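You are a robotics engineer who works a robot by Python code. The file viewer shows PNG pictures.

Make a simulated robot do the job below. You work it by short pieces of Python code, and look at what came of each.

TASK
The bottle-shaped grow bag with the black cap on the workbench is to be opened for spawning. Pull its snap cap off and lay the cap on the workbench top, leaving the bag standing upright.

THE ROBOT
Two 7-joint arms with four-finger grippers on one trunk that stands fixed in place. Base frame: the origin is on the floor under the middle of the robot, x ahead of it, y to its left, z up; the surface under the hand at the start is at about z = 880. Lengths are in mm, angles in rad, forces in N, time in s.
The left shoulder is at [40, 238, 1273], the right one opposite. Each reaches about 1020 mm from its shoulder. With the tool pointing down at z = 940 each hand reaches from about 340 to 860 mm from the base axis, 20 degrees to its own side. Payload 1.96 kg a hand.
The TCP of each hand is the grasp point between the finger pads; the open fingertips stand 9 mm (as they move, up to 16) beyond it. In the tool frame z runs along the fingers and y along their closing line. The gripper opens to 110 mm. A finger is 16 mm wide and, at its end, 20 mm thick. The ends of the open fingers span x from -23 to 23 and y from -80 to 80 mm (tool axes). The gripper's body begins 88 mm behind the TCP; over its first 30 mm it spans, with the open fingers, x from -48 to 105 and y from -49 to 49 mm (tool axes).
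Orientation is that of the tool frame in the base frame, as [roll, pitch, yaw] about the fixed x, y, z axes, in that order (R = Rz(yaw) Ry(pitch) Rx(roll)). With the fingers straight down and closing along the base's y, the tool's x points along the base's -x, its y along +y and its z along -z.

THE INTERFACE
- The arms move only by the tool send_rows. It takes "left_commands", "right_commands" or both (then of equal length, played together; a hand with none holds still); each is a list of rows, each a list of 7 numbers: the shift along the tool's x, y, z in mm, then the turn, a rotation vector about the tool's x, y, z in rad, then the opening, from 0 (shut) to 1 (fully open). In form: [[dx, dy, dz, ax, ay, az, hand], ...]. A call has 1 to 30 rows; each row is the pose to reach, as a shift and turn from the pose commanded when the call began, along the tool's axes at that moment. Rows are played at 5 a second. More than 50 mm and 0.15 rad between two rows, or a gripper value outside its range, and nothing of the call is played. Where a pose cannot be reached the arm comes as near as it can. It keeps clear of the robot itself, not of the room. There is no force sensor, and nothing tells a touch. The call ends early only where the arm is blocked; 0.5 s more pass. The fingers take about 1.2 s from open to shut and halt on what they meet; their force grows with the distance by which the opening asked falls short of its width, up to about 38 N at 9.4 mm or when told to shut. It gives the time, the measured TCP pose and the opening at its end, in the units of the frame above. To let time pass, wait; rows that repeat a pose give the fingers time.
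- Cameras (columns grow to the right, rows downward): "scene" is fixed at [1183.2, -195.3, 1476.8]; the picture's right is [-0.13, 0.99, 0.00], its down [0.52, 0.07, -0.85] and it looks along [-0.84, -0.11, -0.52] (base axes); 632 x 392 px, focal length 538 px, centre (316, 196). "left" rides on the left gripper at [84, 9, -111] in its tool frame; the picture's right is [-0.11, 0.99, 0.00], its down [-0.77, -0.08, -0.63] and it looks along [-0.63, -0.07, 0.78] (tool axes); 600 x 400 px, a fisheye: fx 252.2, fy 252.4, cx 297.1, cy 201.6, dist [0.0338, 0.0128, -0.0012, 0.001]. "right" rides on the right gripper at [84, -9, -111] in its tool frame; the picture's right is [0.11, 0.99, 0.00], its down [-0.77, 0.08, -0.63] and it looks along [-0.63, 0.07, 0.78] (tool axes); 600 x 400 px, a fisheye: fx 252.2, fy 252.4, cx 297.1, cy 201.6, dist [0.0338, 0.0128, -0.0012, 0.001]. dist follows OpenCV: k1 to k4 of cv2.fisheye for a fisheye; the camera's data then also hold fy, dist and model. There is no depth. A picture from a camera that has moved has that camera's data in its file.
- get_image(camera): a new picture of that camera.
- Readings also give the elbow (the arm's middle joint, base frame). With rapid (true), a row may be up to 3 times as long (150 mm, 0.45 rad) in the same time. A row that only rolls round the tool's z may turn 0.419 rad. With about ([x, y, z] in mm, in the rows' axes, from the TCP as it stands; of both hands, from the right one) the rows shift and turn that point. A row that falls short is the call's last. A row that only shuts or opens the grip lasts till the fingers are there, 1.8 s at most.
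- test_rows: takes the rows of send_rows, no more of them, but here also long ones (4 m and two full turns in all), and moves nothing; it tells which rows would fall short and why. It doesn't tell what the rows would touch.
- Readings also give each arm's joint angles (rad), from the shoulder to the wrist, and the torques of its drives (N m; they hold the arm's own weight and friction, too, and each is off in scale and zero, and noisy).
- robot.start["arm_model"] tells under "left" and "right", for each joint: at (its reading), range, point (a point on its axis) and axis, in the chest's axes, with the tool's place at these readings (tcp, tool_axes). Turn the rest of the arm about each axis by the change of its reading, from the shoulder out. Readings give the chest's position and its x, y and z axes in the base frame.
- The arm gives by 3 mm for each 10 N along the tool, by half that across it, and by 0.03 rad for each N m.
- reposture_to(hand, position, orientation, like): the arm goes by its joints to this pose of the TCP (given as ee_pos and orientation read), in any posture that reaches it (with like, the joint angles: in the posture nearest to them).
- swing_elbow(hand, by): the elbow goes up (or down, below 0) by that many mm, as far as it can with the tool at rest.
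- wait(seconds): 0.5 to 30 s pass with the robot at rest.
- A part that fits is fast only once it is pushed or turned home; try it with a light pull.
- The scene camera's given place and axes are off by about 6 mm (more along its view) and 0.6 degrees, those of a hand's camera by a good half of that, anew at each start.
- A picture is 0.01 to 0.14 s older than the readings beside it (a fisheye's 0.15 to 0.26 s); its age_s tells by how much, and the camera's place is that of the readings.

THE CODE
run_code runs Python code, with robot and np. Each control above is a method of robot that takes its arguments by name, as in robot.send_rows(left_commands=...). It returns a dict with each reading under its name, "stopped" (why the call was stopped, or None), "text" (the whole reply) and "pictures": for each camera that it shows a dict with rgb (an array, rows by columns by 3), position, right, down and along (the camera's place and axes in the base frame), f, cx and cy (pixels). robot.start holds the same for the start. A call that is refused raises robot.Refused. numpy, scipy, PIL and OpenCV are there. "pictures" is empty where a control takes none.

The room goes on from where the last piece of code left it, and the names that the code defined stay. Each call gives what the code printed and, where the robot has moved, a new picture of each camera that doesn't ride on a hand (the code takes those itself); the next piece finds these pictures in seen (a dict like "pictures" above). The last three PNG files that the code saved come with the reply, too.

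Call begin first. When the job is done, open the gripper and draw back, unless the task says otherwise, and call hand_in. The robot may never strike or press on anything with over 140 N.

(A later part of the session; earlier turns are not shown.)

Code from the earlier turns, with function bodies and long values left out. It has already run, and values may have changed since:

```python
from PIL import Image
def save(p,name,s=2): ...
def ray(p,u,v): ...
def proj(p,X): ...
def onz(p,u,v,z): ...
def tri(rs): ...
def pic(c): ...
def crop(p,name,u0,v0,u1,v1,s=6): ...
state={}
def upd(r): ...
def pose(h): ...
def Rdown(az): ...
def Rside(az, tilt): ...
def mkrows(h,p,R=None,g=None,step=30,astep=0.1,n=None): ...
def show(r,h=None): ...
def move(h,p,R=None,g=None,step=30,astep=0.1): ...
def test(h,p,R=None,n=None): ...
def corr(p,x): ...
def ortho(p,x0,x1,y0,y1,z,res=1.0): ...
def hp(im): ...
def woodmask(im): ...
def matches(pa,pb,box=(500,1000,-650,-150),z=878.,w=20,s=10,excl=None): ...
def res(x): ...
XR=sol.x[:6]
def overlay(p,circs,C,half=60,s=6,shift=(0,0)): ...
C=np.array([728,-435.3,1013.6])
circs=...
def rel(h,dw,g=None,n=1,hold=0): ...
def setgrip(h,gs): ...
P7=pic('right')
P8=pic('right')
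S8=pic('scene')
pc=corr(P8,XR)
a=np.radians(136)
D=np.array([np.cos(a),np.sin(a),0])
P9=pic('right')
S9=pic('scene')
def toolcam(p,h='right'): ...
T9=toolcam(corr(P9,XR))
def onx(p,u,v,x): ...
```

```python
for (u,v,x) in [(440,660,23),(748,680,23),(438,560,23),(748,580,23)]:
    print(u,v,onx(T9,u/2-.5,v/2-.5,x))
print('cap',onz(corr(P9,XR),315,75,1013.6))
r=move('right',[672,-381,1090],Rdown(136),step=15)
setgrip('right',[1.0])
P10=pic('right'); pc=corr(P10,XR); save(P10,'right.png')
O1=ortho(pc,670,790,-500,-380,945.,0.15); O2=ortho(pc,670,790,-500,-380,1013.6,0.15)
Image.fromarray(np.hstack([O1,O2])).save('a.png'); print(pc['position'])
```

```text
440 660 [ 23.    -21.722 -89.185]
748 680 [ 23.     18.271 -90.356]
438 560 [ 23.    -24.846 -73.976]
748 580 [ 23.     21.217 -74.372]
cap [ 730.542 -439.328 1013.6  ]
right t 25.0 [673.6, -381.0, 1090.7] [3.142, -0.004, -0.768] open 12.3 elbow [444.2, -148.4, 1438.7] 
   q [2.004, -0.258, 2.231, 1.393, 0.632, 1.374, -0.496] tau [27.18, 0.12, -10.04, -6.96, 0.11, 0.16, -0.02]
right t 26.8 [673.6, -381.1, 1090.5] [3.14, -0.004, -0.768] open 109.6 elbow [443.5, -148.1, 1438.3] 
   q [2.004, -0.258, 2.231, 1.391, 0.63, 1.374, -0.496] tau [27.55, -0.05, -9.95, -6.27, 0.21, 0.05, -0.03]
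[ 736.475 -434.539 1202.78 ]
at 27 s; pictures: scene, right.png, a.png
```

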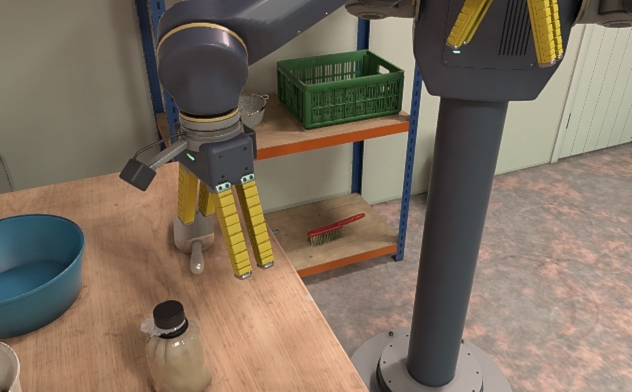

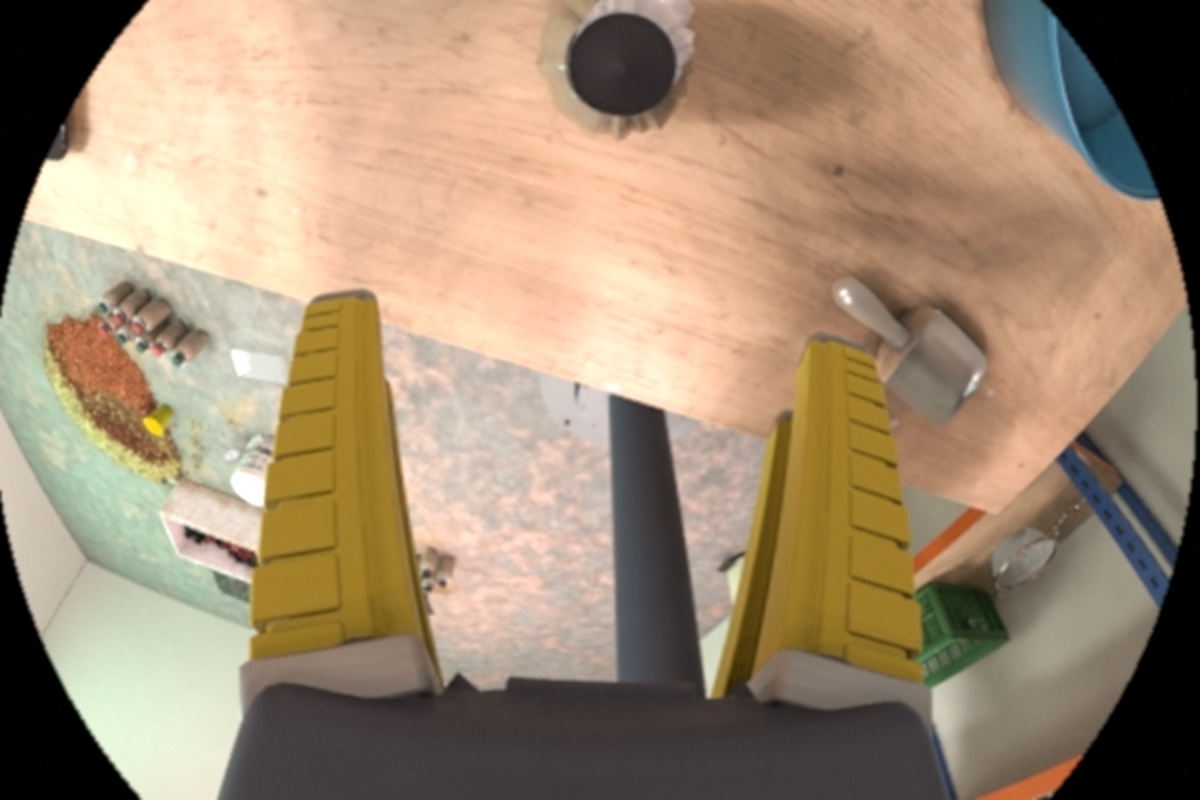

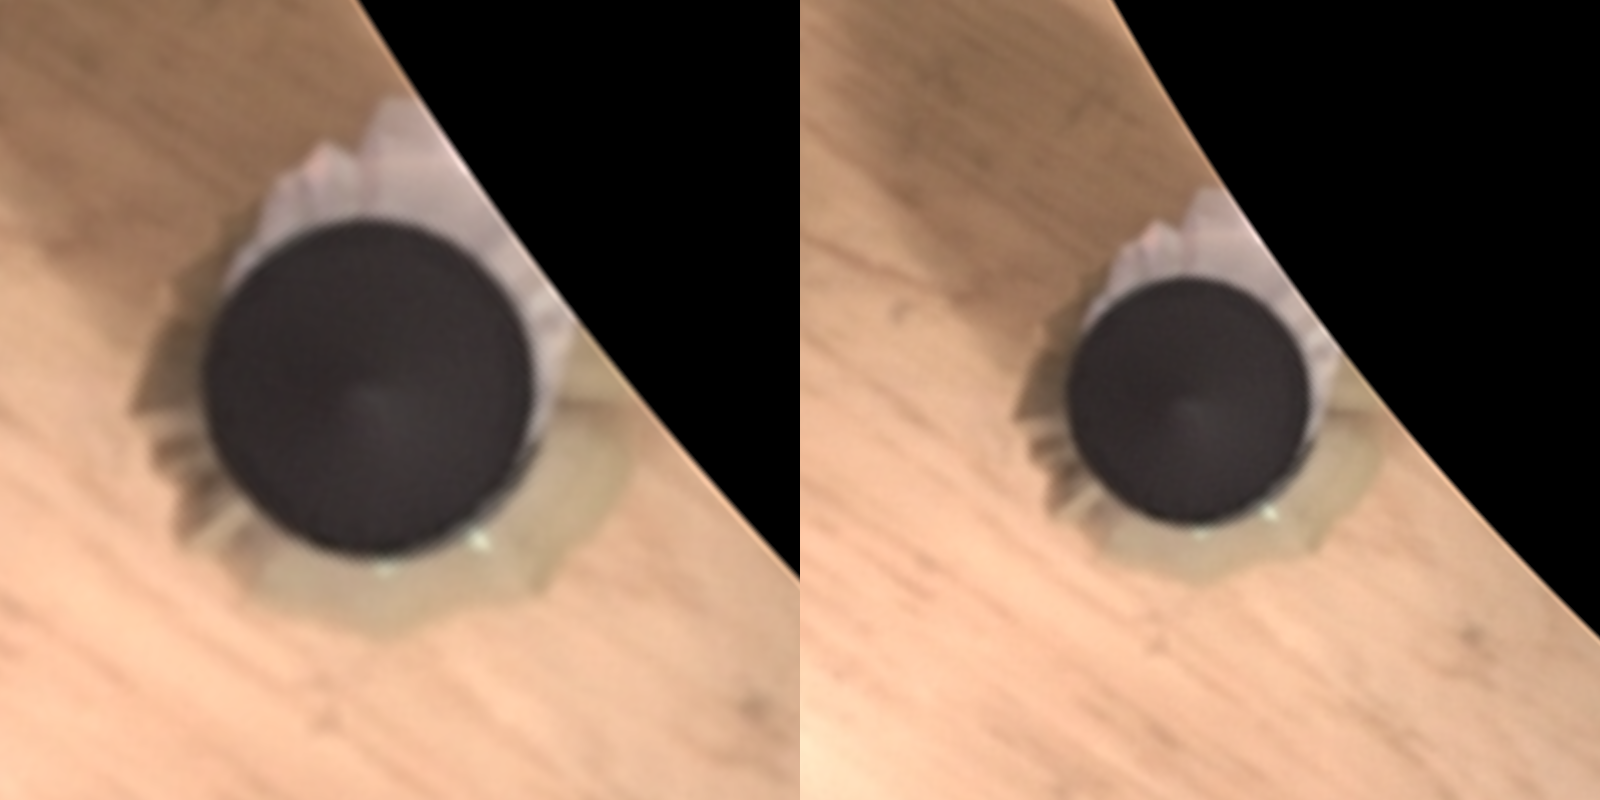

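```python
r=move('right',[728.5,-440,1060],Rdown(114),step=20)
r=move('right',[728.5,-440,1005],Rdown(114),step=10)
P11=pic('right'); pc=corr(P11,XR); save(P11,'right.png')
C=np.array([728.5,-439.7,1013.6])
Image.fromarray(overlay(pc,[(C,18,'red'),(C-[0,0,55],35,'blue'),(pose('right')[0],1,'white')],C,half=130,s=4)).save('b.png')
```

```text
right t 28.2 [726.6, -440.1, 1060.5] [3.139, 0.001, -1.155] open 109.6 elbow [472.2, -220.8, 1368.8] 
   q [1.824, -0.105, 2.1, 1.04, 0.632, 1.538, -0.094] tau [30.05, -1.54, -9.59, -5.05, 0.23, -0.01, -0.07]
right t 29.8 [730.2, -440.7, 1002.8] [-3.134, -0.002, -1.154] open 109.6 elbow [480.6, -226.6, 1333.5] 
   q [1.751, -0.094, 2.128, 1.03, 0.707, 1.442, -0.066] tau [30.67, -0.76, -9.39, -5.24, 0.3, 0.0, -0.02]
at 30 s; pictures: scene, right.png, b.png
```

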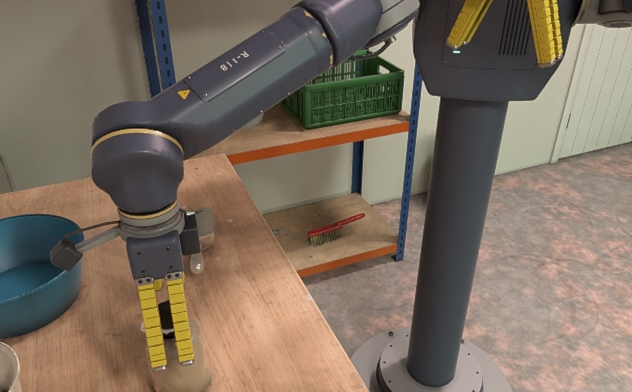

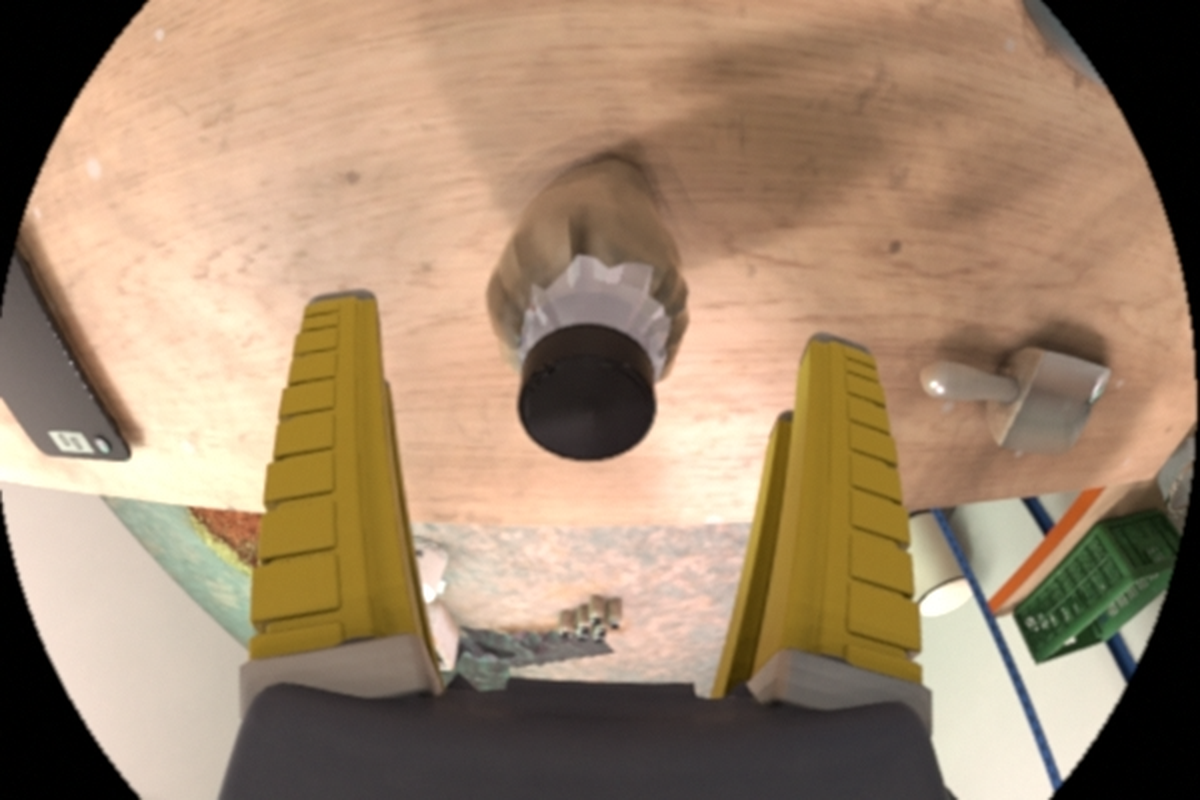

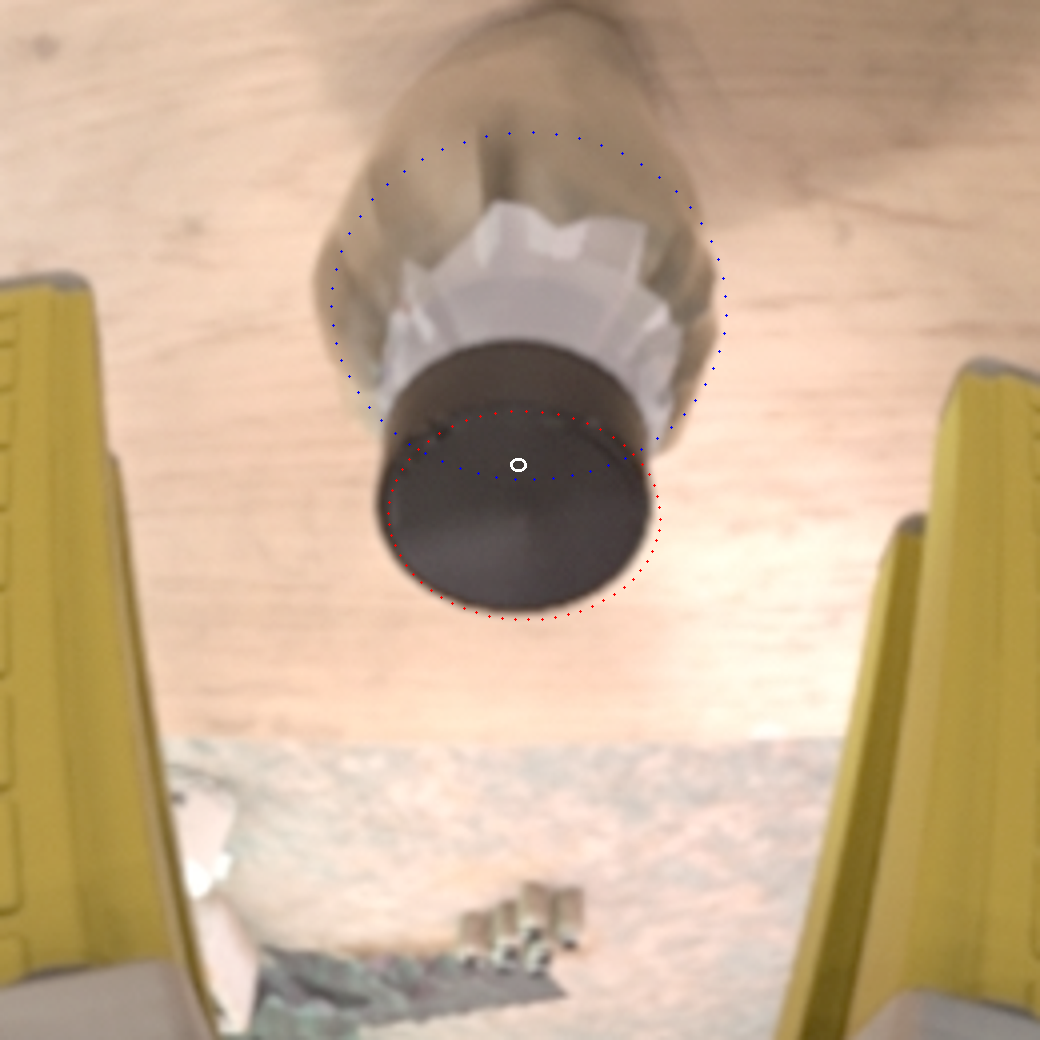

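```python
rel('right',[0,0,-58],n=9,hold=1)
save(pic('right'),'a.png')
setgrip('right',[0.8,0.72,0.66,0.6,0.55,0.55])
P12=pic('right'); save(P12,'right.png')
```

```text
right t 32.0 [730.3, -439.9, 946.0] [-3.134, -0.004, -1.152] open 109.9 elbow [483.9, -230.2, 1297.6] 
   q [1.663, -0.082, 2.133, 0.997, 0.782, 1.375, -0.044] tau [29.18, 0.4, -8.83, -4.03, 0.25, -0.05, -0.06]
right t 34.8 [729.9, -440.3, 945.7] [-3.134, -0.004, -1.154] open 62.5 elbow [483.9, -230.2, 1297.6] 
   q [1.663, -0.082, 2.133, 0.998, 0.784, 1.375, -0.044] tau [29.67, -0.59, -8.79, -4.67, 0.28, -0.09, -0.03]
at 35 s; pictures: scene, a.png, right.png
```

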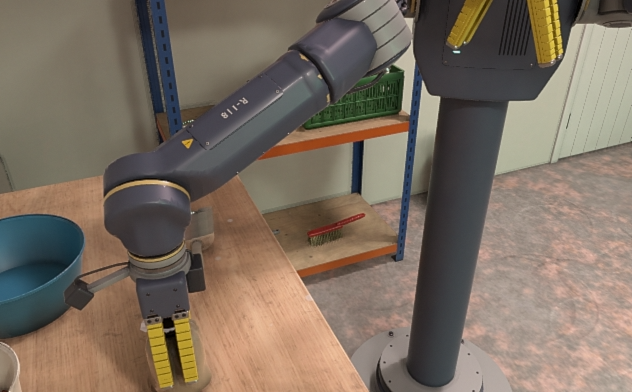

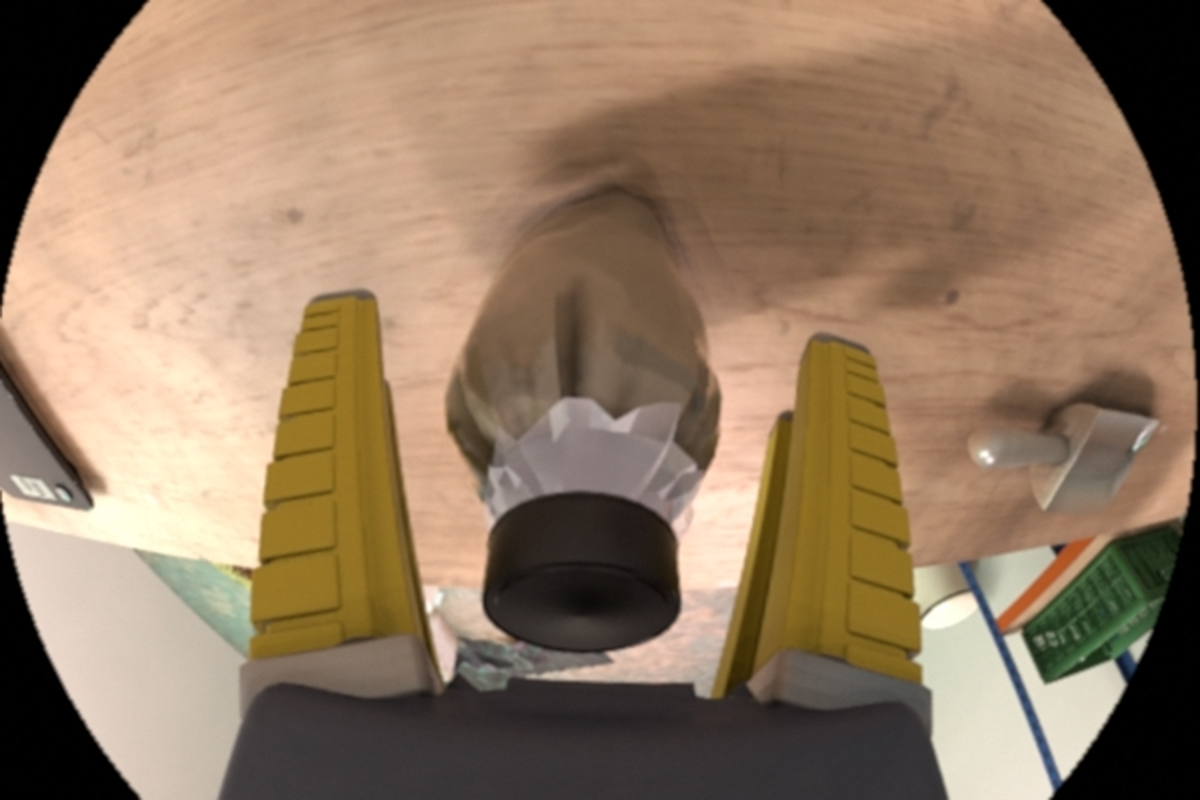

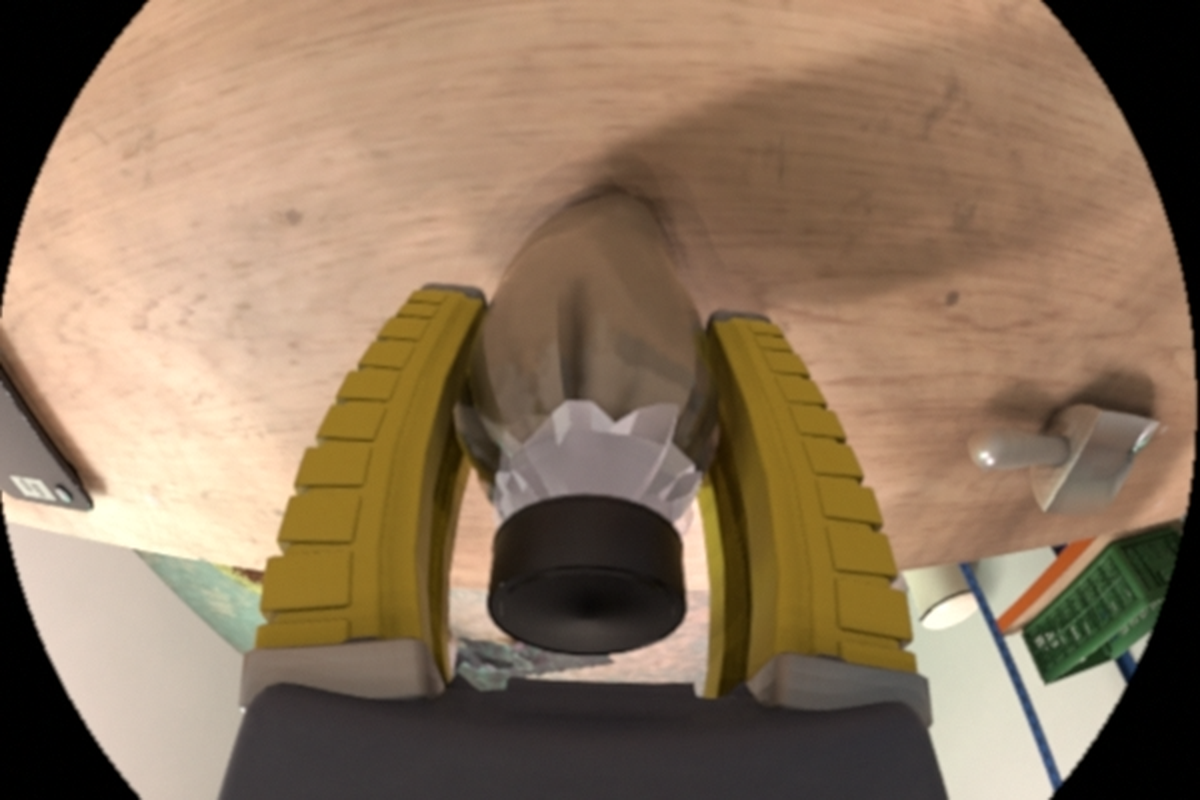

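```python
setgrip('right',[0.48,0.48])
Pa=pic('right')
rel('right',[0,0,5],n=3,hold=1)
r=upd(robot.wait(seconds=1.5)); show(r,'right')
Pb=pic('right')
Image.fromarray(np.hstack([Pa['rgb'][60:350,180:420],Pb['rgb'][60:350,180:420]])).resize((1440,870),Image.BICUBIC).save('a.png')
```

```text
right t 35.8 [730.0, -440.1, 945.8] [-3.134, -0.004, -1.154] open 55.4 elbow [483.9, -230.2, 1297.6] 
   q [1.663, -0.082, 2.133, 0.997, 0.782, 1.375, -0.044] tau [30.08, -0.28, -8.92, -4.63, 0.05, 0.1, -0.06]
right t 36.8 [729.6, -439.2, 950.5] [-3.134, -0.004, -1.154] open 55.3 elbow [483.7, -226.4, 1299.0] 
   q [1.67, -0.087, 2.131, 1.005, 0.78, 1.381, -0.047] tau [31.4, -0.46, -10.2, -5.56, 0.11, 0.1, -0.04]
right t 38.3 [729.6, -439.4, 950.3] [-3.134, -0.004, -1.154] open 55.3 elbow [483.7, -226.4, 1299.0] 
   q [1.67, -0.087, 2.131, 1.005, 0.78, 1.381, -0.047] tau [31.7, -0.34, -9.83, -5.37, 0.24, 0.05, -0.04]
at 38 s; pictures: scene, a.png
```

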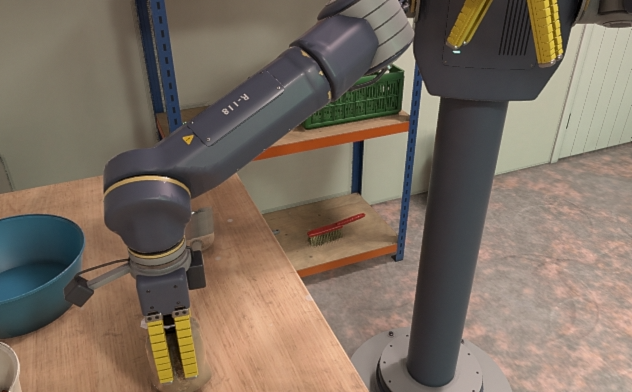

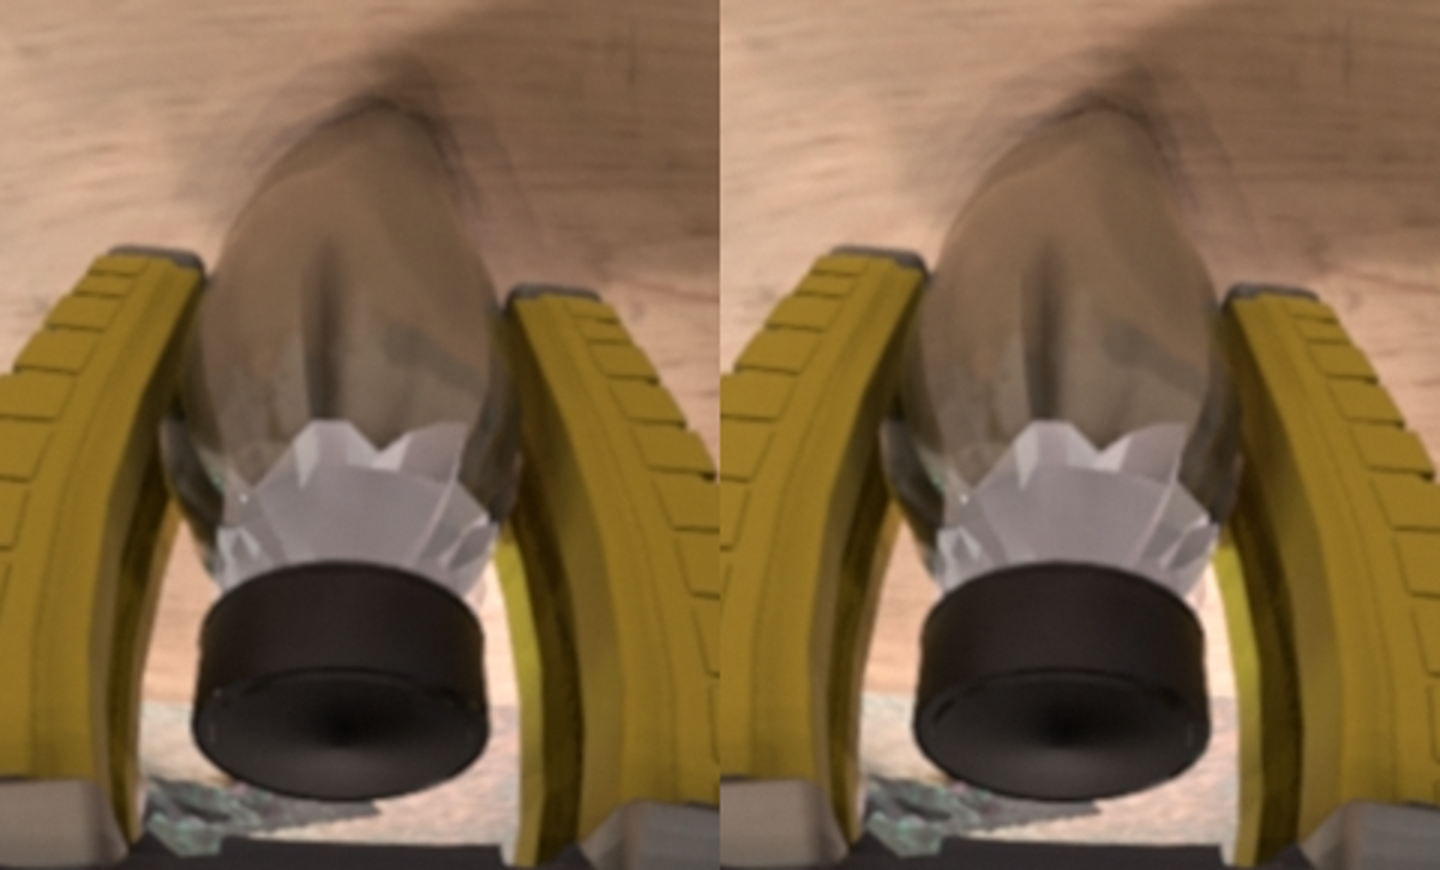

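```python
r=move('right',[678,-390,953],Rdown(136),step=6)
save(pic('right'),'a.png')
rel('right',[0,0,945.6-state['right_ee_pos'][2]],n=5,hold=1)
Pc=pic('right'); save(Pc,'right.png')
```

```text
right t 41.0 [677.8, -390.6, 954.2] [3.14, 0.007, -0.767] open 55.3 elbow [471.4, -175.4, 1351.3] 
   q [1.796, -0.206, 2.274, 1.321, 0.801, 1.204, -0.475] tau [29.57, 0.08, -10.98, -5.96, 0.16, 0.15, -0.01]
right t 42.2 [676.3, -389.9, 946.5] [3.138, 0.007, -0.767] open 55.5 elbow [472.7, -174.1, 1344.8] 
   q [1.784, -0.204, 2.276, 1.319, 0.812, 1.196, -0.475] tau [29.81, -1.02, -9.63, -4.96, 0.32, -0.01, -0.07]
at 42 s; pictures: scene, a.png, right.png
```

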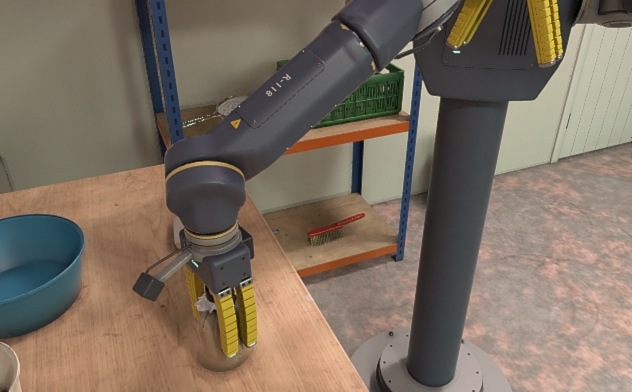

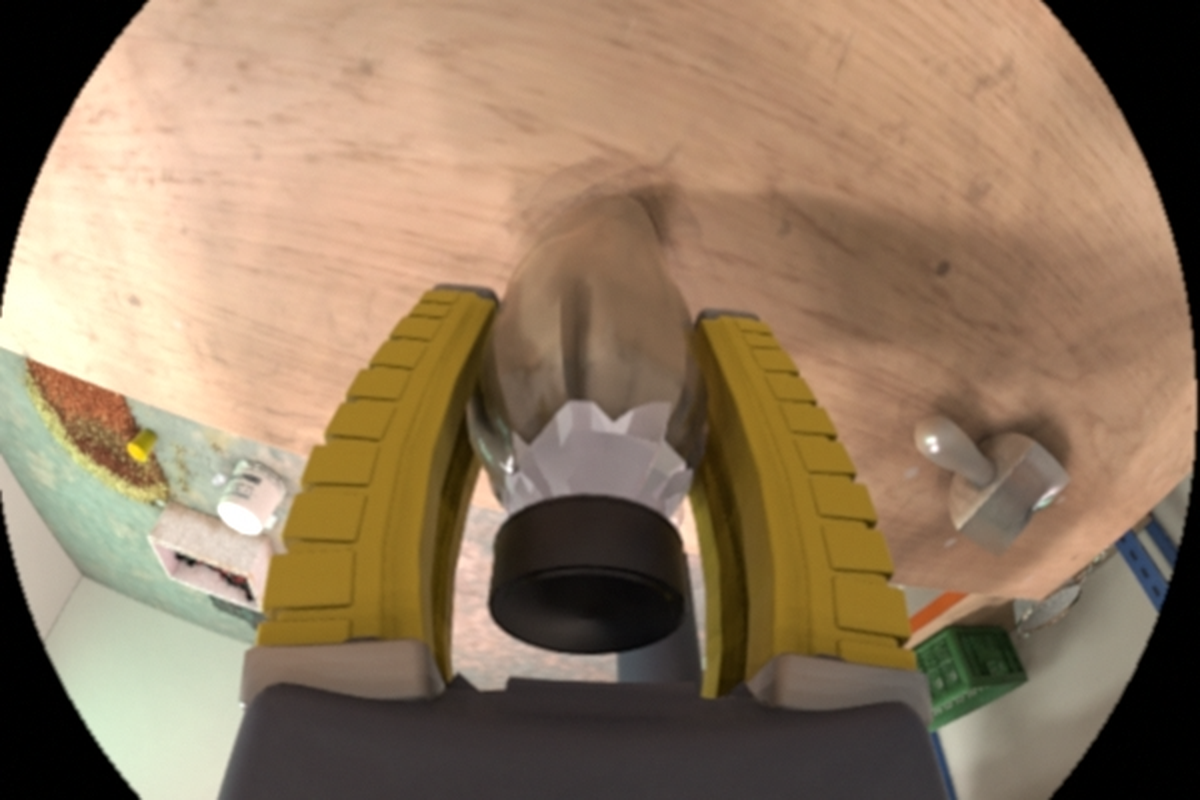

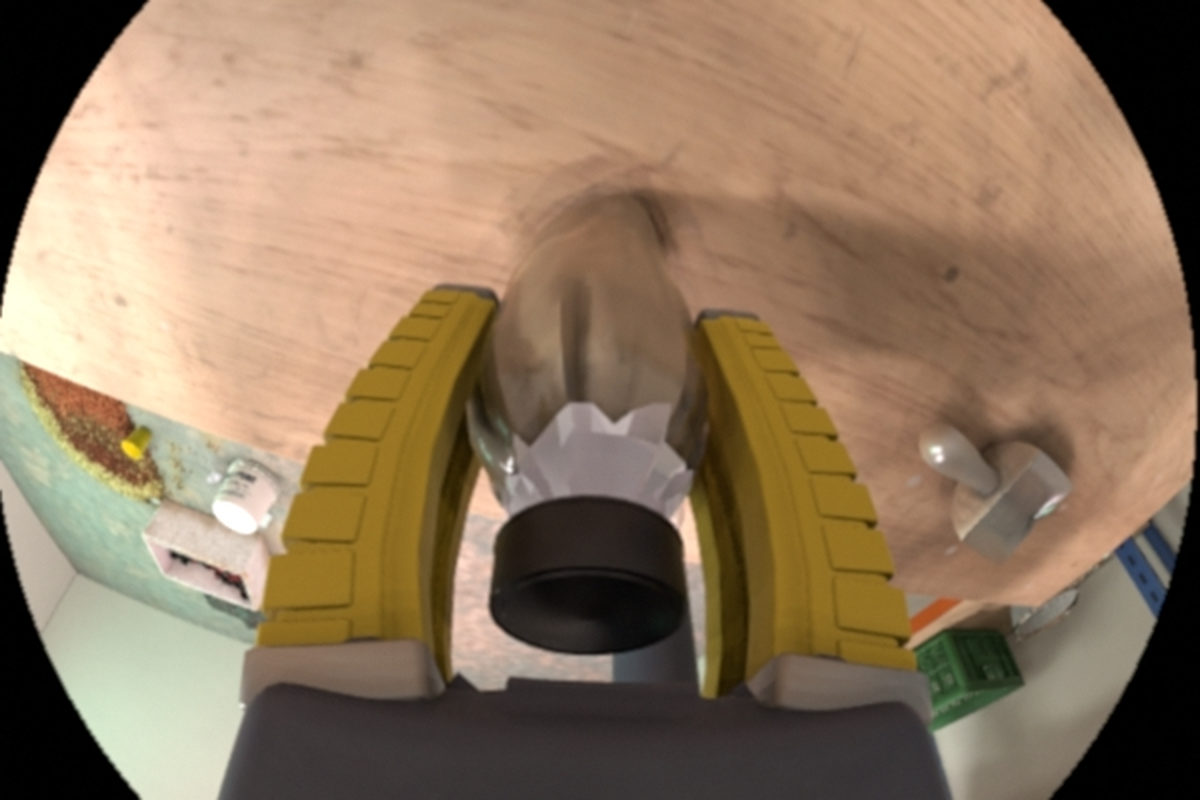

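```python
setgrip('right',[0.55,0.62,0.7,1.0])
rel('right',[0,0,90],n=8)
r=move('right',[690,-402,1120],Rdown(136),step=20)
P13=pic('right'); pc=corr(P13,XR); save(P13,'right.png')
test('left',[560,-276,990],Rside(-44,18))
```

```text
right t 44.4 [677.4, -389.3, 945.6] [3.141, 0.001, -0.765] open 109.9 elbow [472.7, -174.1, 1344.8] 
   q [1.784, -0.204, 2.278, 1.323, 0.822, 1.187, -0.478] tau [28.85, 0.26, -9.48, -4.71, 0.14, 0.03, -0.01]
right t 46.5 [677.9, -390.4, 1037.1] [3.141, 0.001, -0.765] open 109.9 elbow [456.3, -165.2, 1403.5] 
   q [1.922, -0.225, 2.248, 1.361, 0.695, 1.307, -0.494] tau [28.07, 0.01, -10.34, -6.2, 0.08, 0.16, 0.04]
right t 47.9 [690.2, -404.1, 1118.6] [3.141, 0.003, -0.767] open 109.9 elbow [446.2, -174.9, 1438.8] 
   q [2.002, -0.195, 2.196, 1.264, 0.546, 1.48, -0.494] tau [28.41, -0.7, -9.44, -6.92, 0.28, -0.06, -0.07]
every row is in reach
at 48 s; pictures: scene, right.png
```

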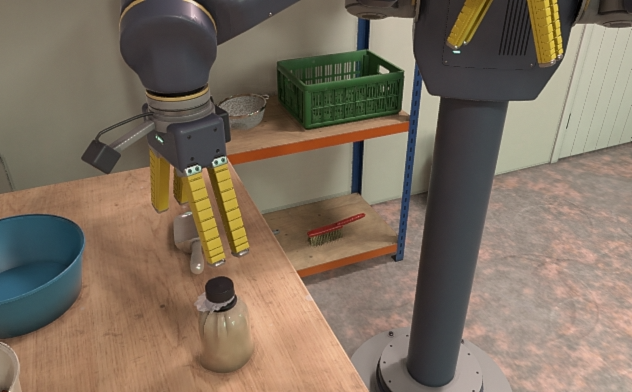

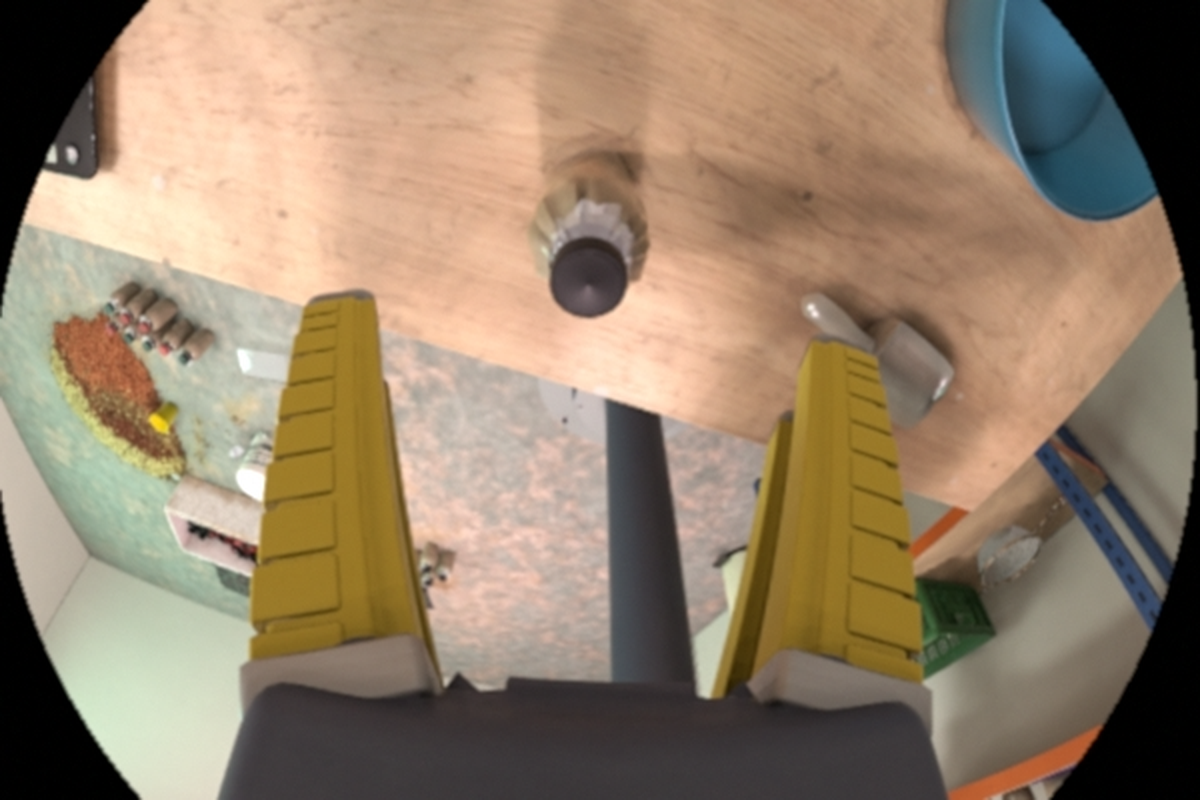

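```python
print('cap',onz(pc,294,141,1013.6))
tgt=[548,-264,1000]
test('left',tgt,Rside(-44,18))
rows=mkrows('left',tgt,Rside(-44,18),None,30,0.115); print(len(rows),rows[-1])
t=robot.test_rows(left_commands=[[float(x) for x in q] for q in rows]); print(t['text'])
if 'every row' in t['text']:
    r=move('left',tgt,Rside(-44,18),step=30,astep=0.115)
    L1=pic('left'); save(L1,'left.png')
```

```text
cap [ 678.733 -392.552 1013.6  ]
every row is in reach
26 [np.float64(-276.93479386511444), np.float64(-106.78630694400428), np.float64(248.34744733165184), np.float64(1.7312742989275356), np.float64(0.19868936753552477), np.float64(-2.3858642339652234), 1.0]
every row is in reach
left t 55.1 [548.3, -263.9, 1000.1] [-3.131, -1.253, -0.775] open 110.0 elbow [476.1, 194.8, 1197.9] 
   q [1.431, -0.028, -1.984, 1.831, 0.295, -1.295, -0.972] tau [18.23, -1.67, 15.62, -0.64, -1.38, -0.73, -0.01]
at 55 s; pictures: scene, left.png
```

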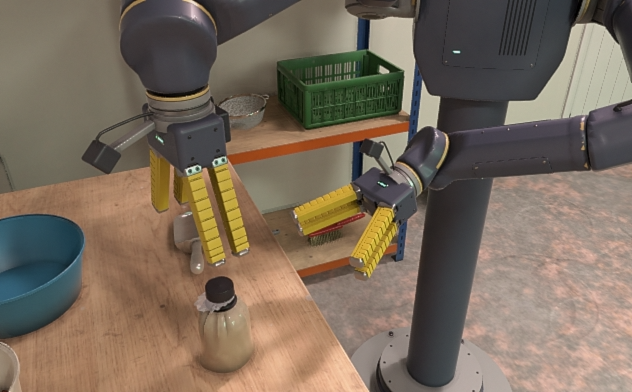

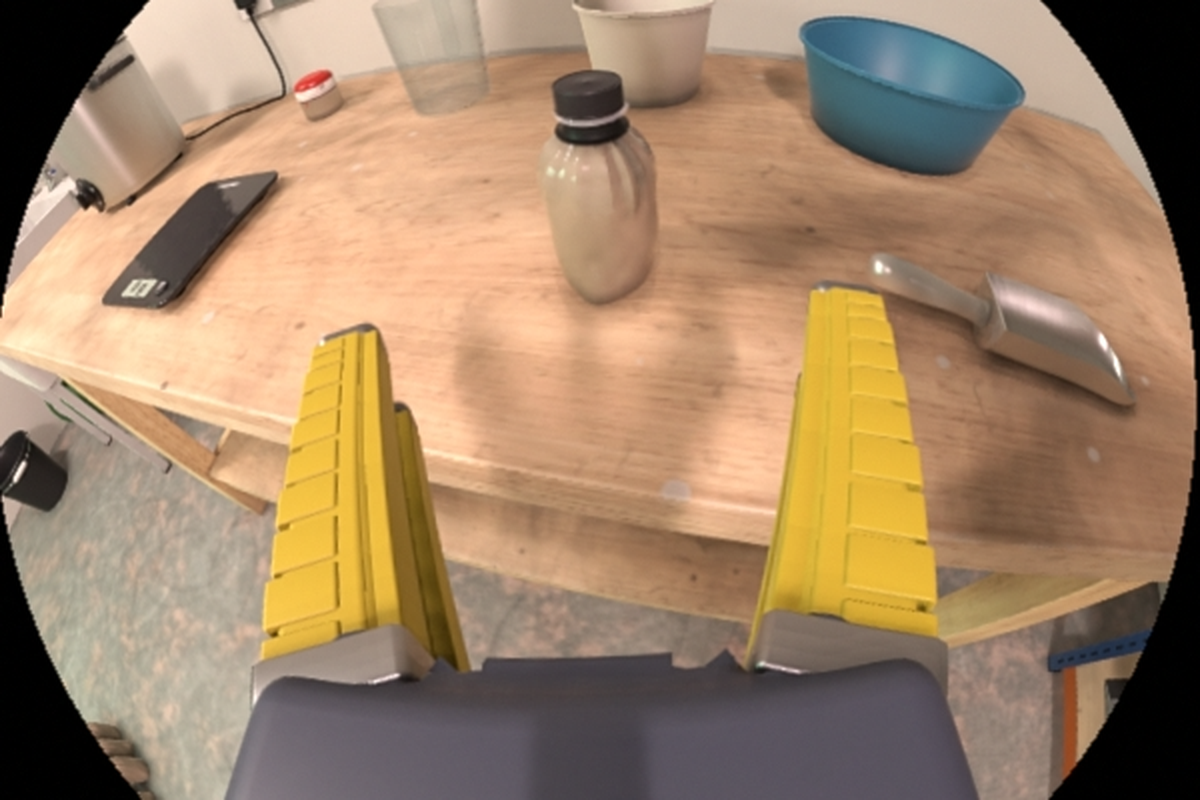

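```python
print(tri([ray(L1,293.5,40),ray(pc,294,141)]))
B=np.array([678,-391.0,932]); F=-D
test('left',B+F*8,Rside(-44,18))
r=move('left',B-F*80+[0,0,8],Rside(-44,18),step=15)
L2=pic('left'); save(L2,'left.png')
test('left',B+F*8,Rside(-44,18),n=10)
```

```text
(array([ 678.376, -393.802, 1014.831]), [np.float64(1.1912428563683293), np.float64(1.1912428563685382)])
every row is in reach
left t 57.2 [619.0, -334.9, 940.5] [3.139, -1.26, -0.761] open 110.0 elbow [454.4, 121.5, 1160.7] 
   q [1.346, -0.194, -2.035, 1.368, 0.124, -0.962, -0.986] tau [19.33, -2.27, 15.01, -1.11, -0.89, -0.86, 0.13]
every row is in reach
at 57 s; pictures: scene, left.png
```

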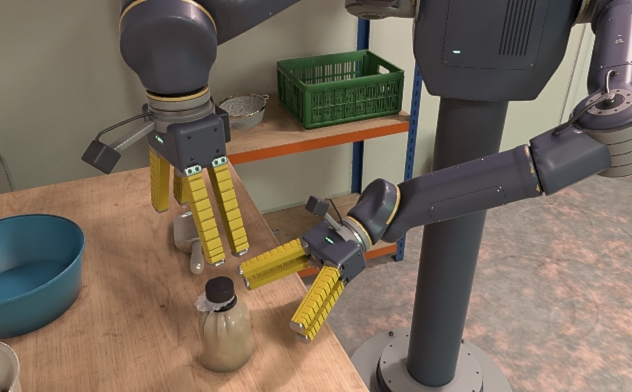

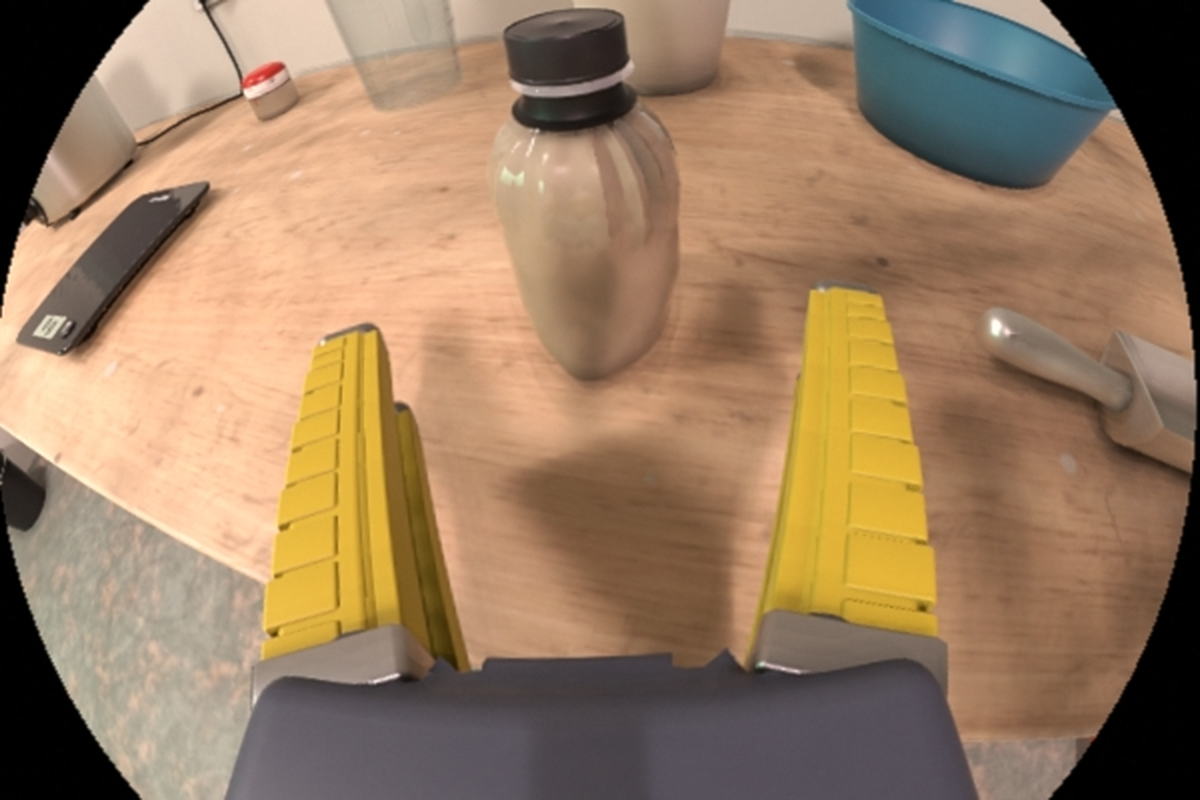

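```python
B=np.array([678,-392.0,931])
r=move('left',B+F*5,Rside(-44,18),step=8)
r=upd(robot.wait(seconds=0.5))
L3=pic('left'); save(L3,'left.png'); P14=pic('right'); crop(P14,'a.png',190,60,410,260,5)
```

```text
left t 59.8 [681.8, -397.6, 930.3] [3.138, -1.256, -0.768] open 110.0 elbow [423.2, 50.2, 1146.6] 
   q [1.281, -0.372, -2.023, 0.897, 0.033, -0.616, -1.084] tau [19.12, -4.68, 12.28, -1.13, -0.63, -0.77, 0.08]
at 60 s; pictures: scene, left.png, a.png
```

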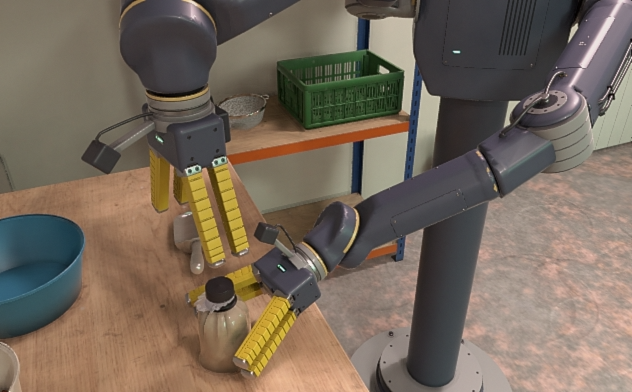

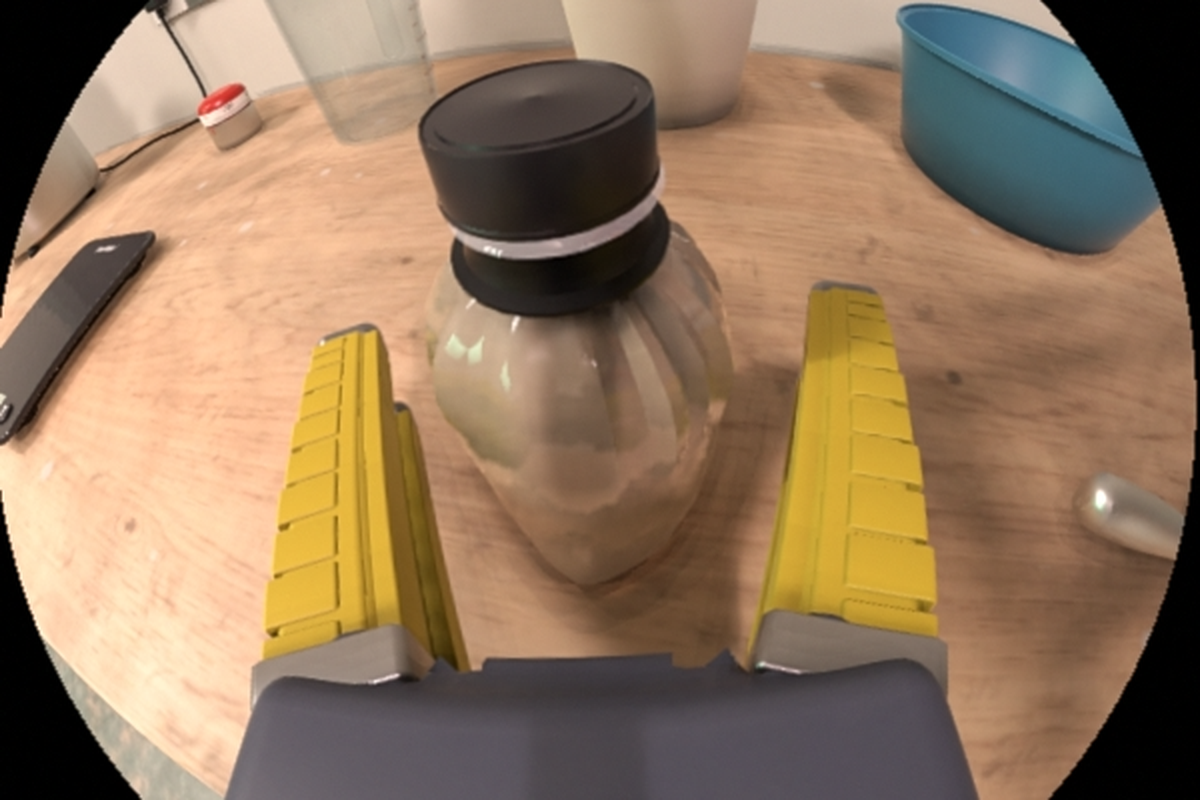

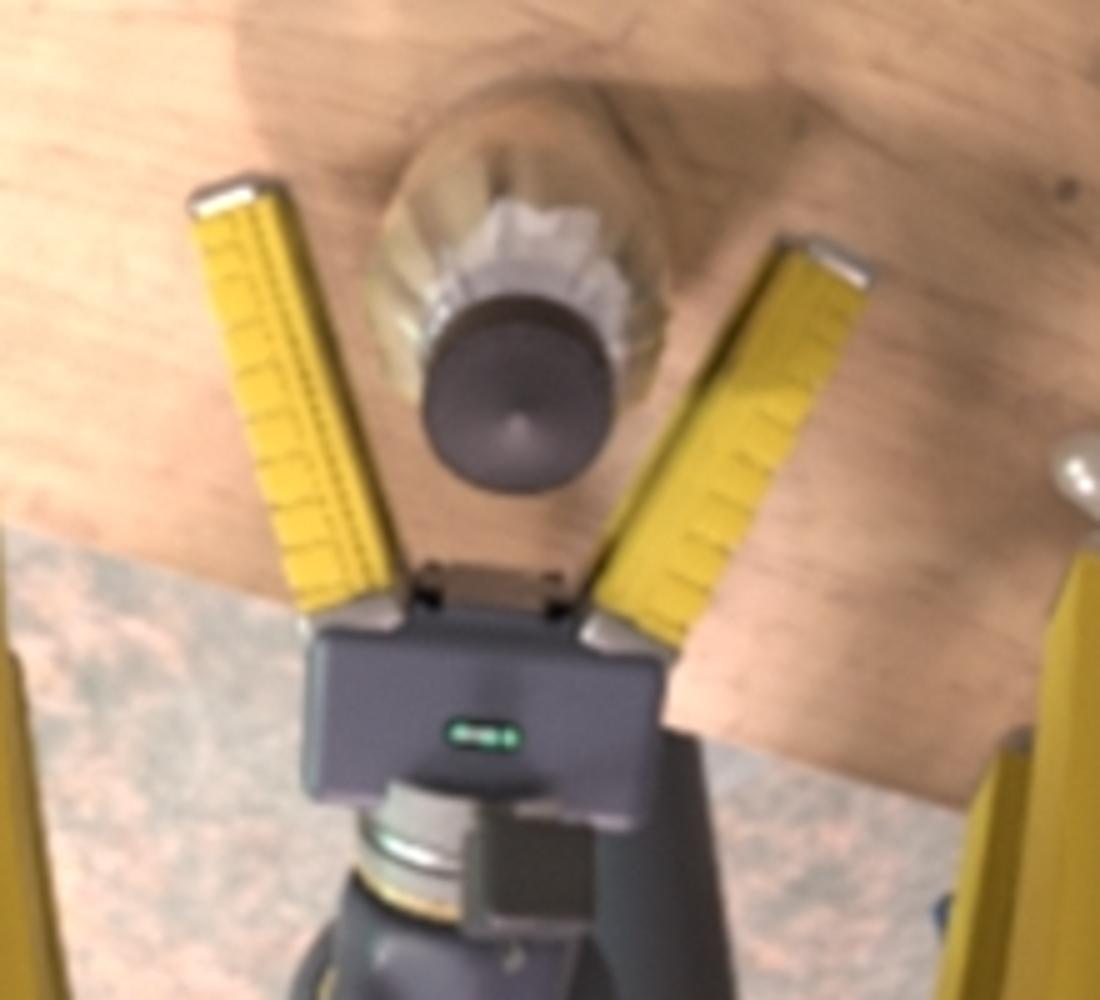

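```python
rel('left',[1.5,1.7,0],n=1,hold=1)
setgrip('left',[0.8,0.7,0.62,0.62])
for g in (0.55,0.48,0.42):
    setgrip('left',[g,g])
L4=pic('left'); save(L4,'left.png'); P15=pic('right'); crop(P15,'a.png',190,60,410,260,5)
```

```text
left t 60.8 [683.4, -395.5, 929.8] [3.138, -1.256, -0.768] open 110.0 elbow [423.1, 54.1, 1147.4] 
   q [1.283, -0.367, -2.021, 0.902, 0.03, -0.616, -1.082] tau [19.73, -5.9, 13.03, -1.45, -0.72, -0.35, 0.03]
left t 62.6 [683.2, -395.8, 929.8] [3.134, -1.259, -0.768] open 69.4 elbow [423.1, 54.1, 1147.4] 
   q [1.283, -0.367, -2.021, 0.901, 0.03, -0.614, -1.082] tau [20.14, -4.82, 11.58, -2.53, -0.58, -0.42, 0.06]
left t 65.0 [683.5, -395.8, 930.1] [3.131, -1.258, -0.765] open 62.6 elbow [423.1, 54.1, 1147.4] 
   q [1.283, -0.367, -2.021, 0.901, 0.028, -0.613, -1.082] tau [20.83, -4.57, 12.42, -2.83, -0.58, -0.59, 0.06]
left t 66.0 [683.6, -395.9, 930.0] [3.13, -1.258, -0.765] open 56.3 elbow [423.1, 54.1, 1147.4] 
   q [1.283, -0.367, -2.021, 0.901, 0.03, -0.613, -1.082] tau [19.25, -5.47, 12.84, -3.04, -0.79, -0.6, 0.22]
left t 67.0 [683.6, -396.0, 930.1] [3.128, -1.259, -0.764] open 52.8 elbow [423.1, 54.1, 1147.4] 
   q [1.281, -0.367, -2.019, 0.899, 0.026, -0.613, -1.08] tau [19.07, -4.12, 12.13, -2.97, -0.57, -0.46, -0.03]
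at 67 s; pictures: scene, left.png, a.png
```

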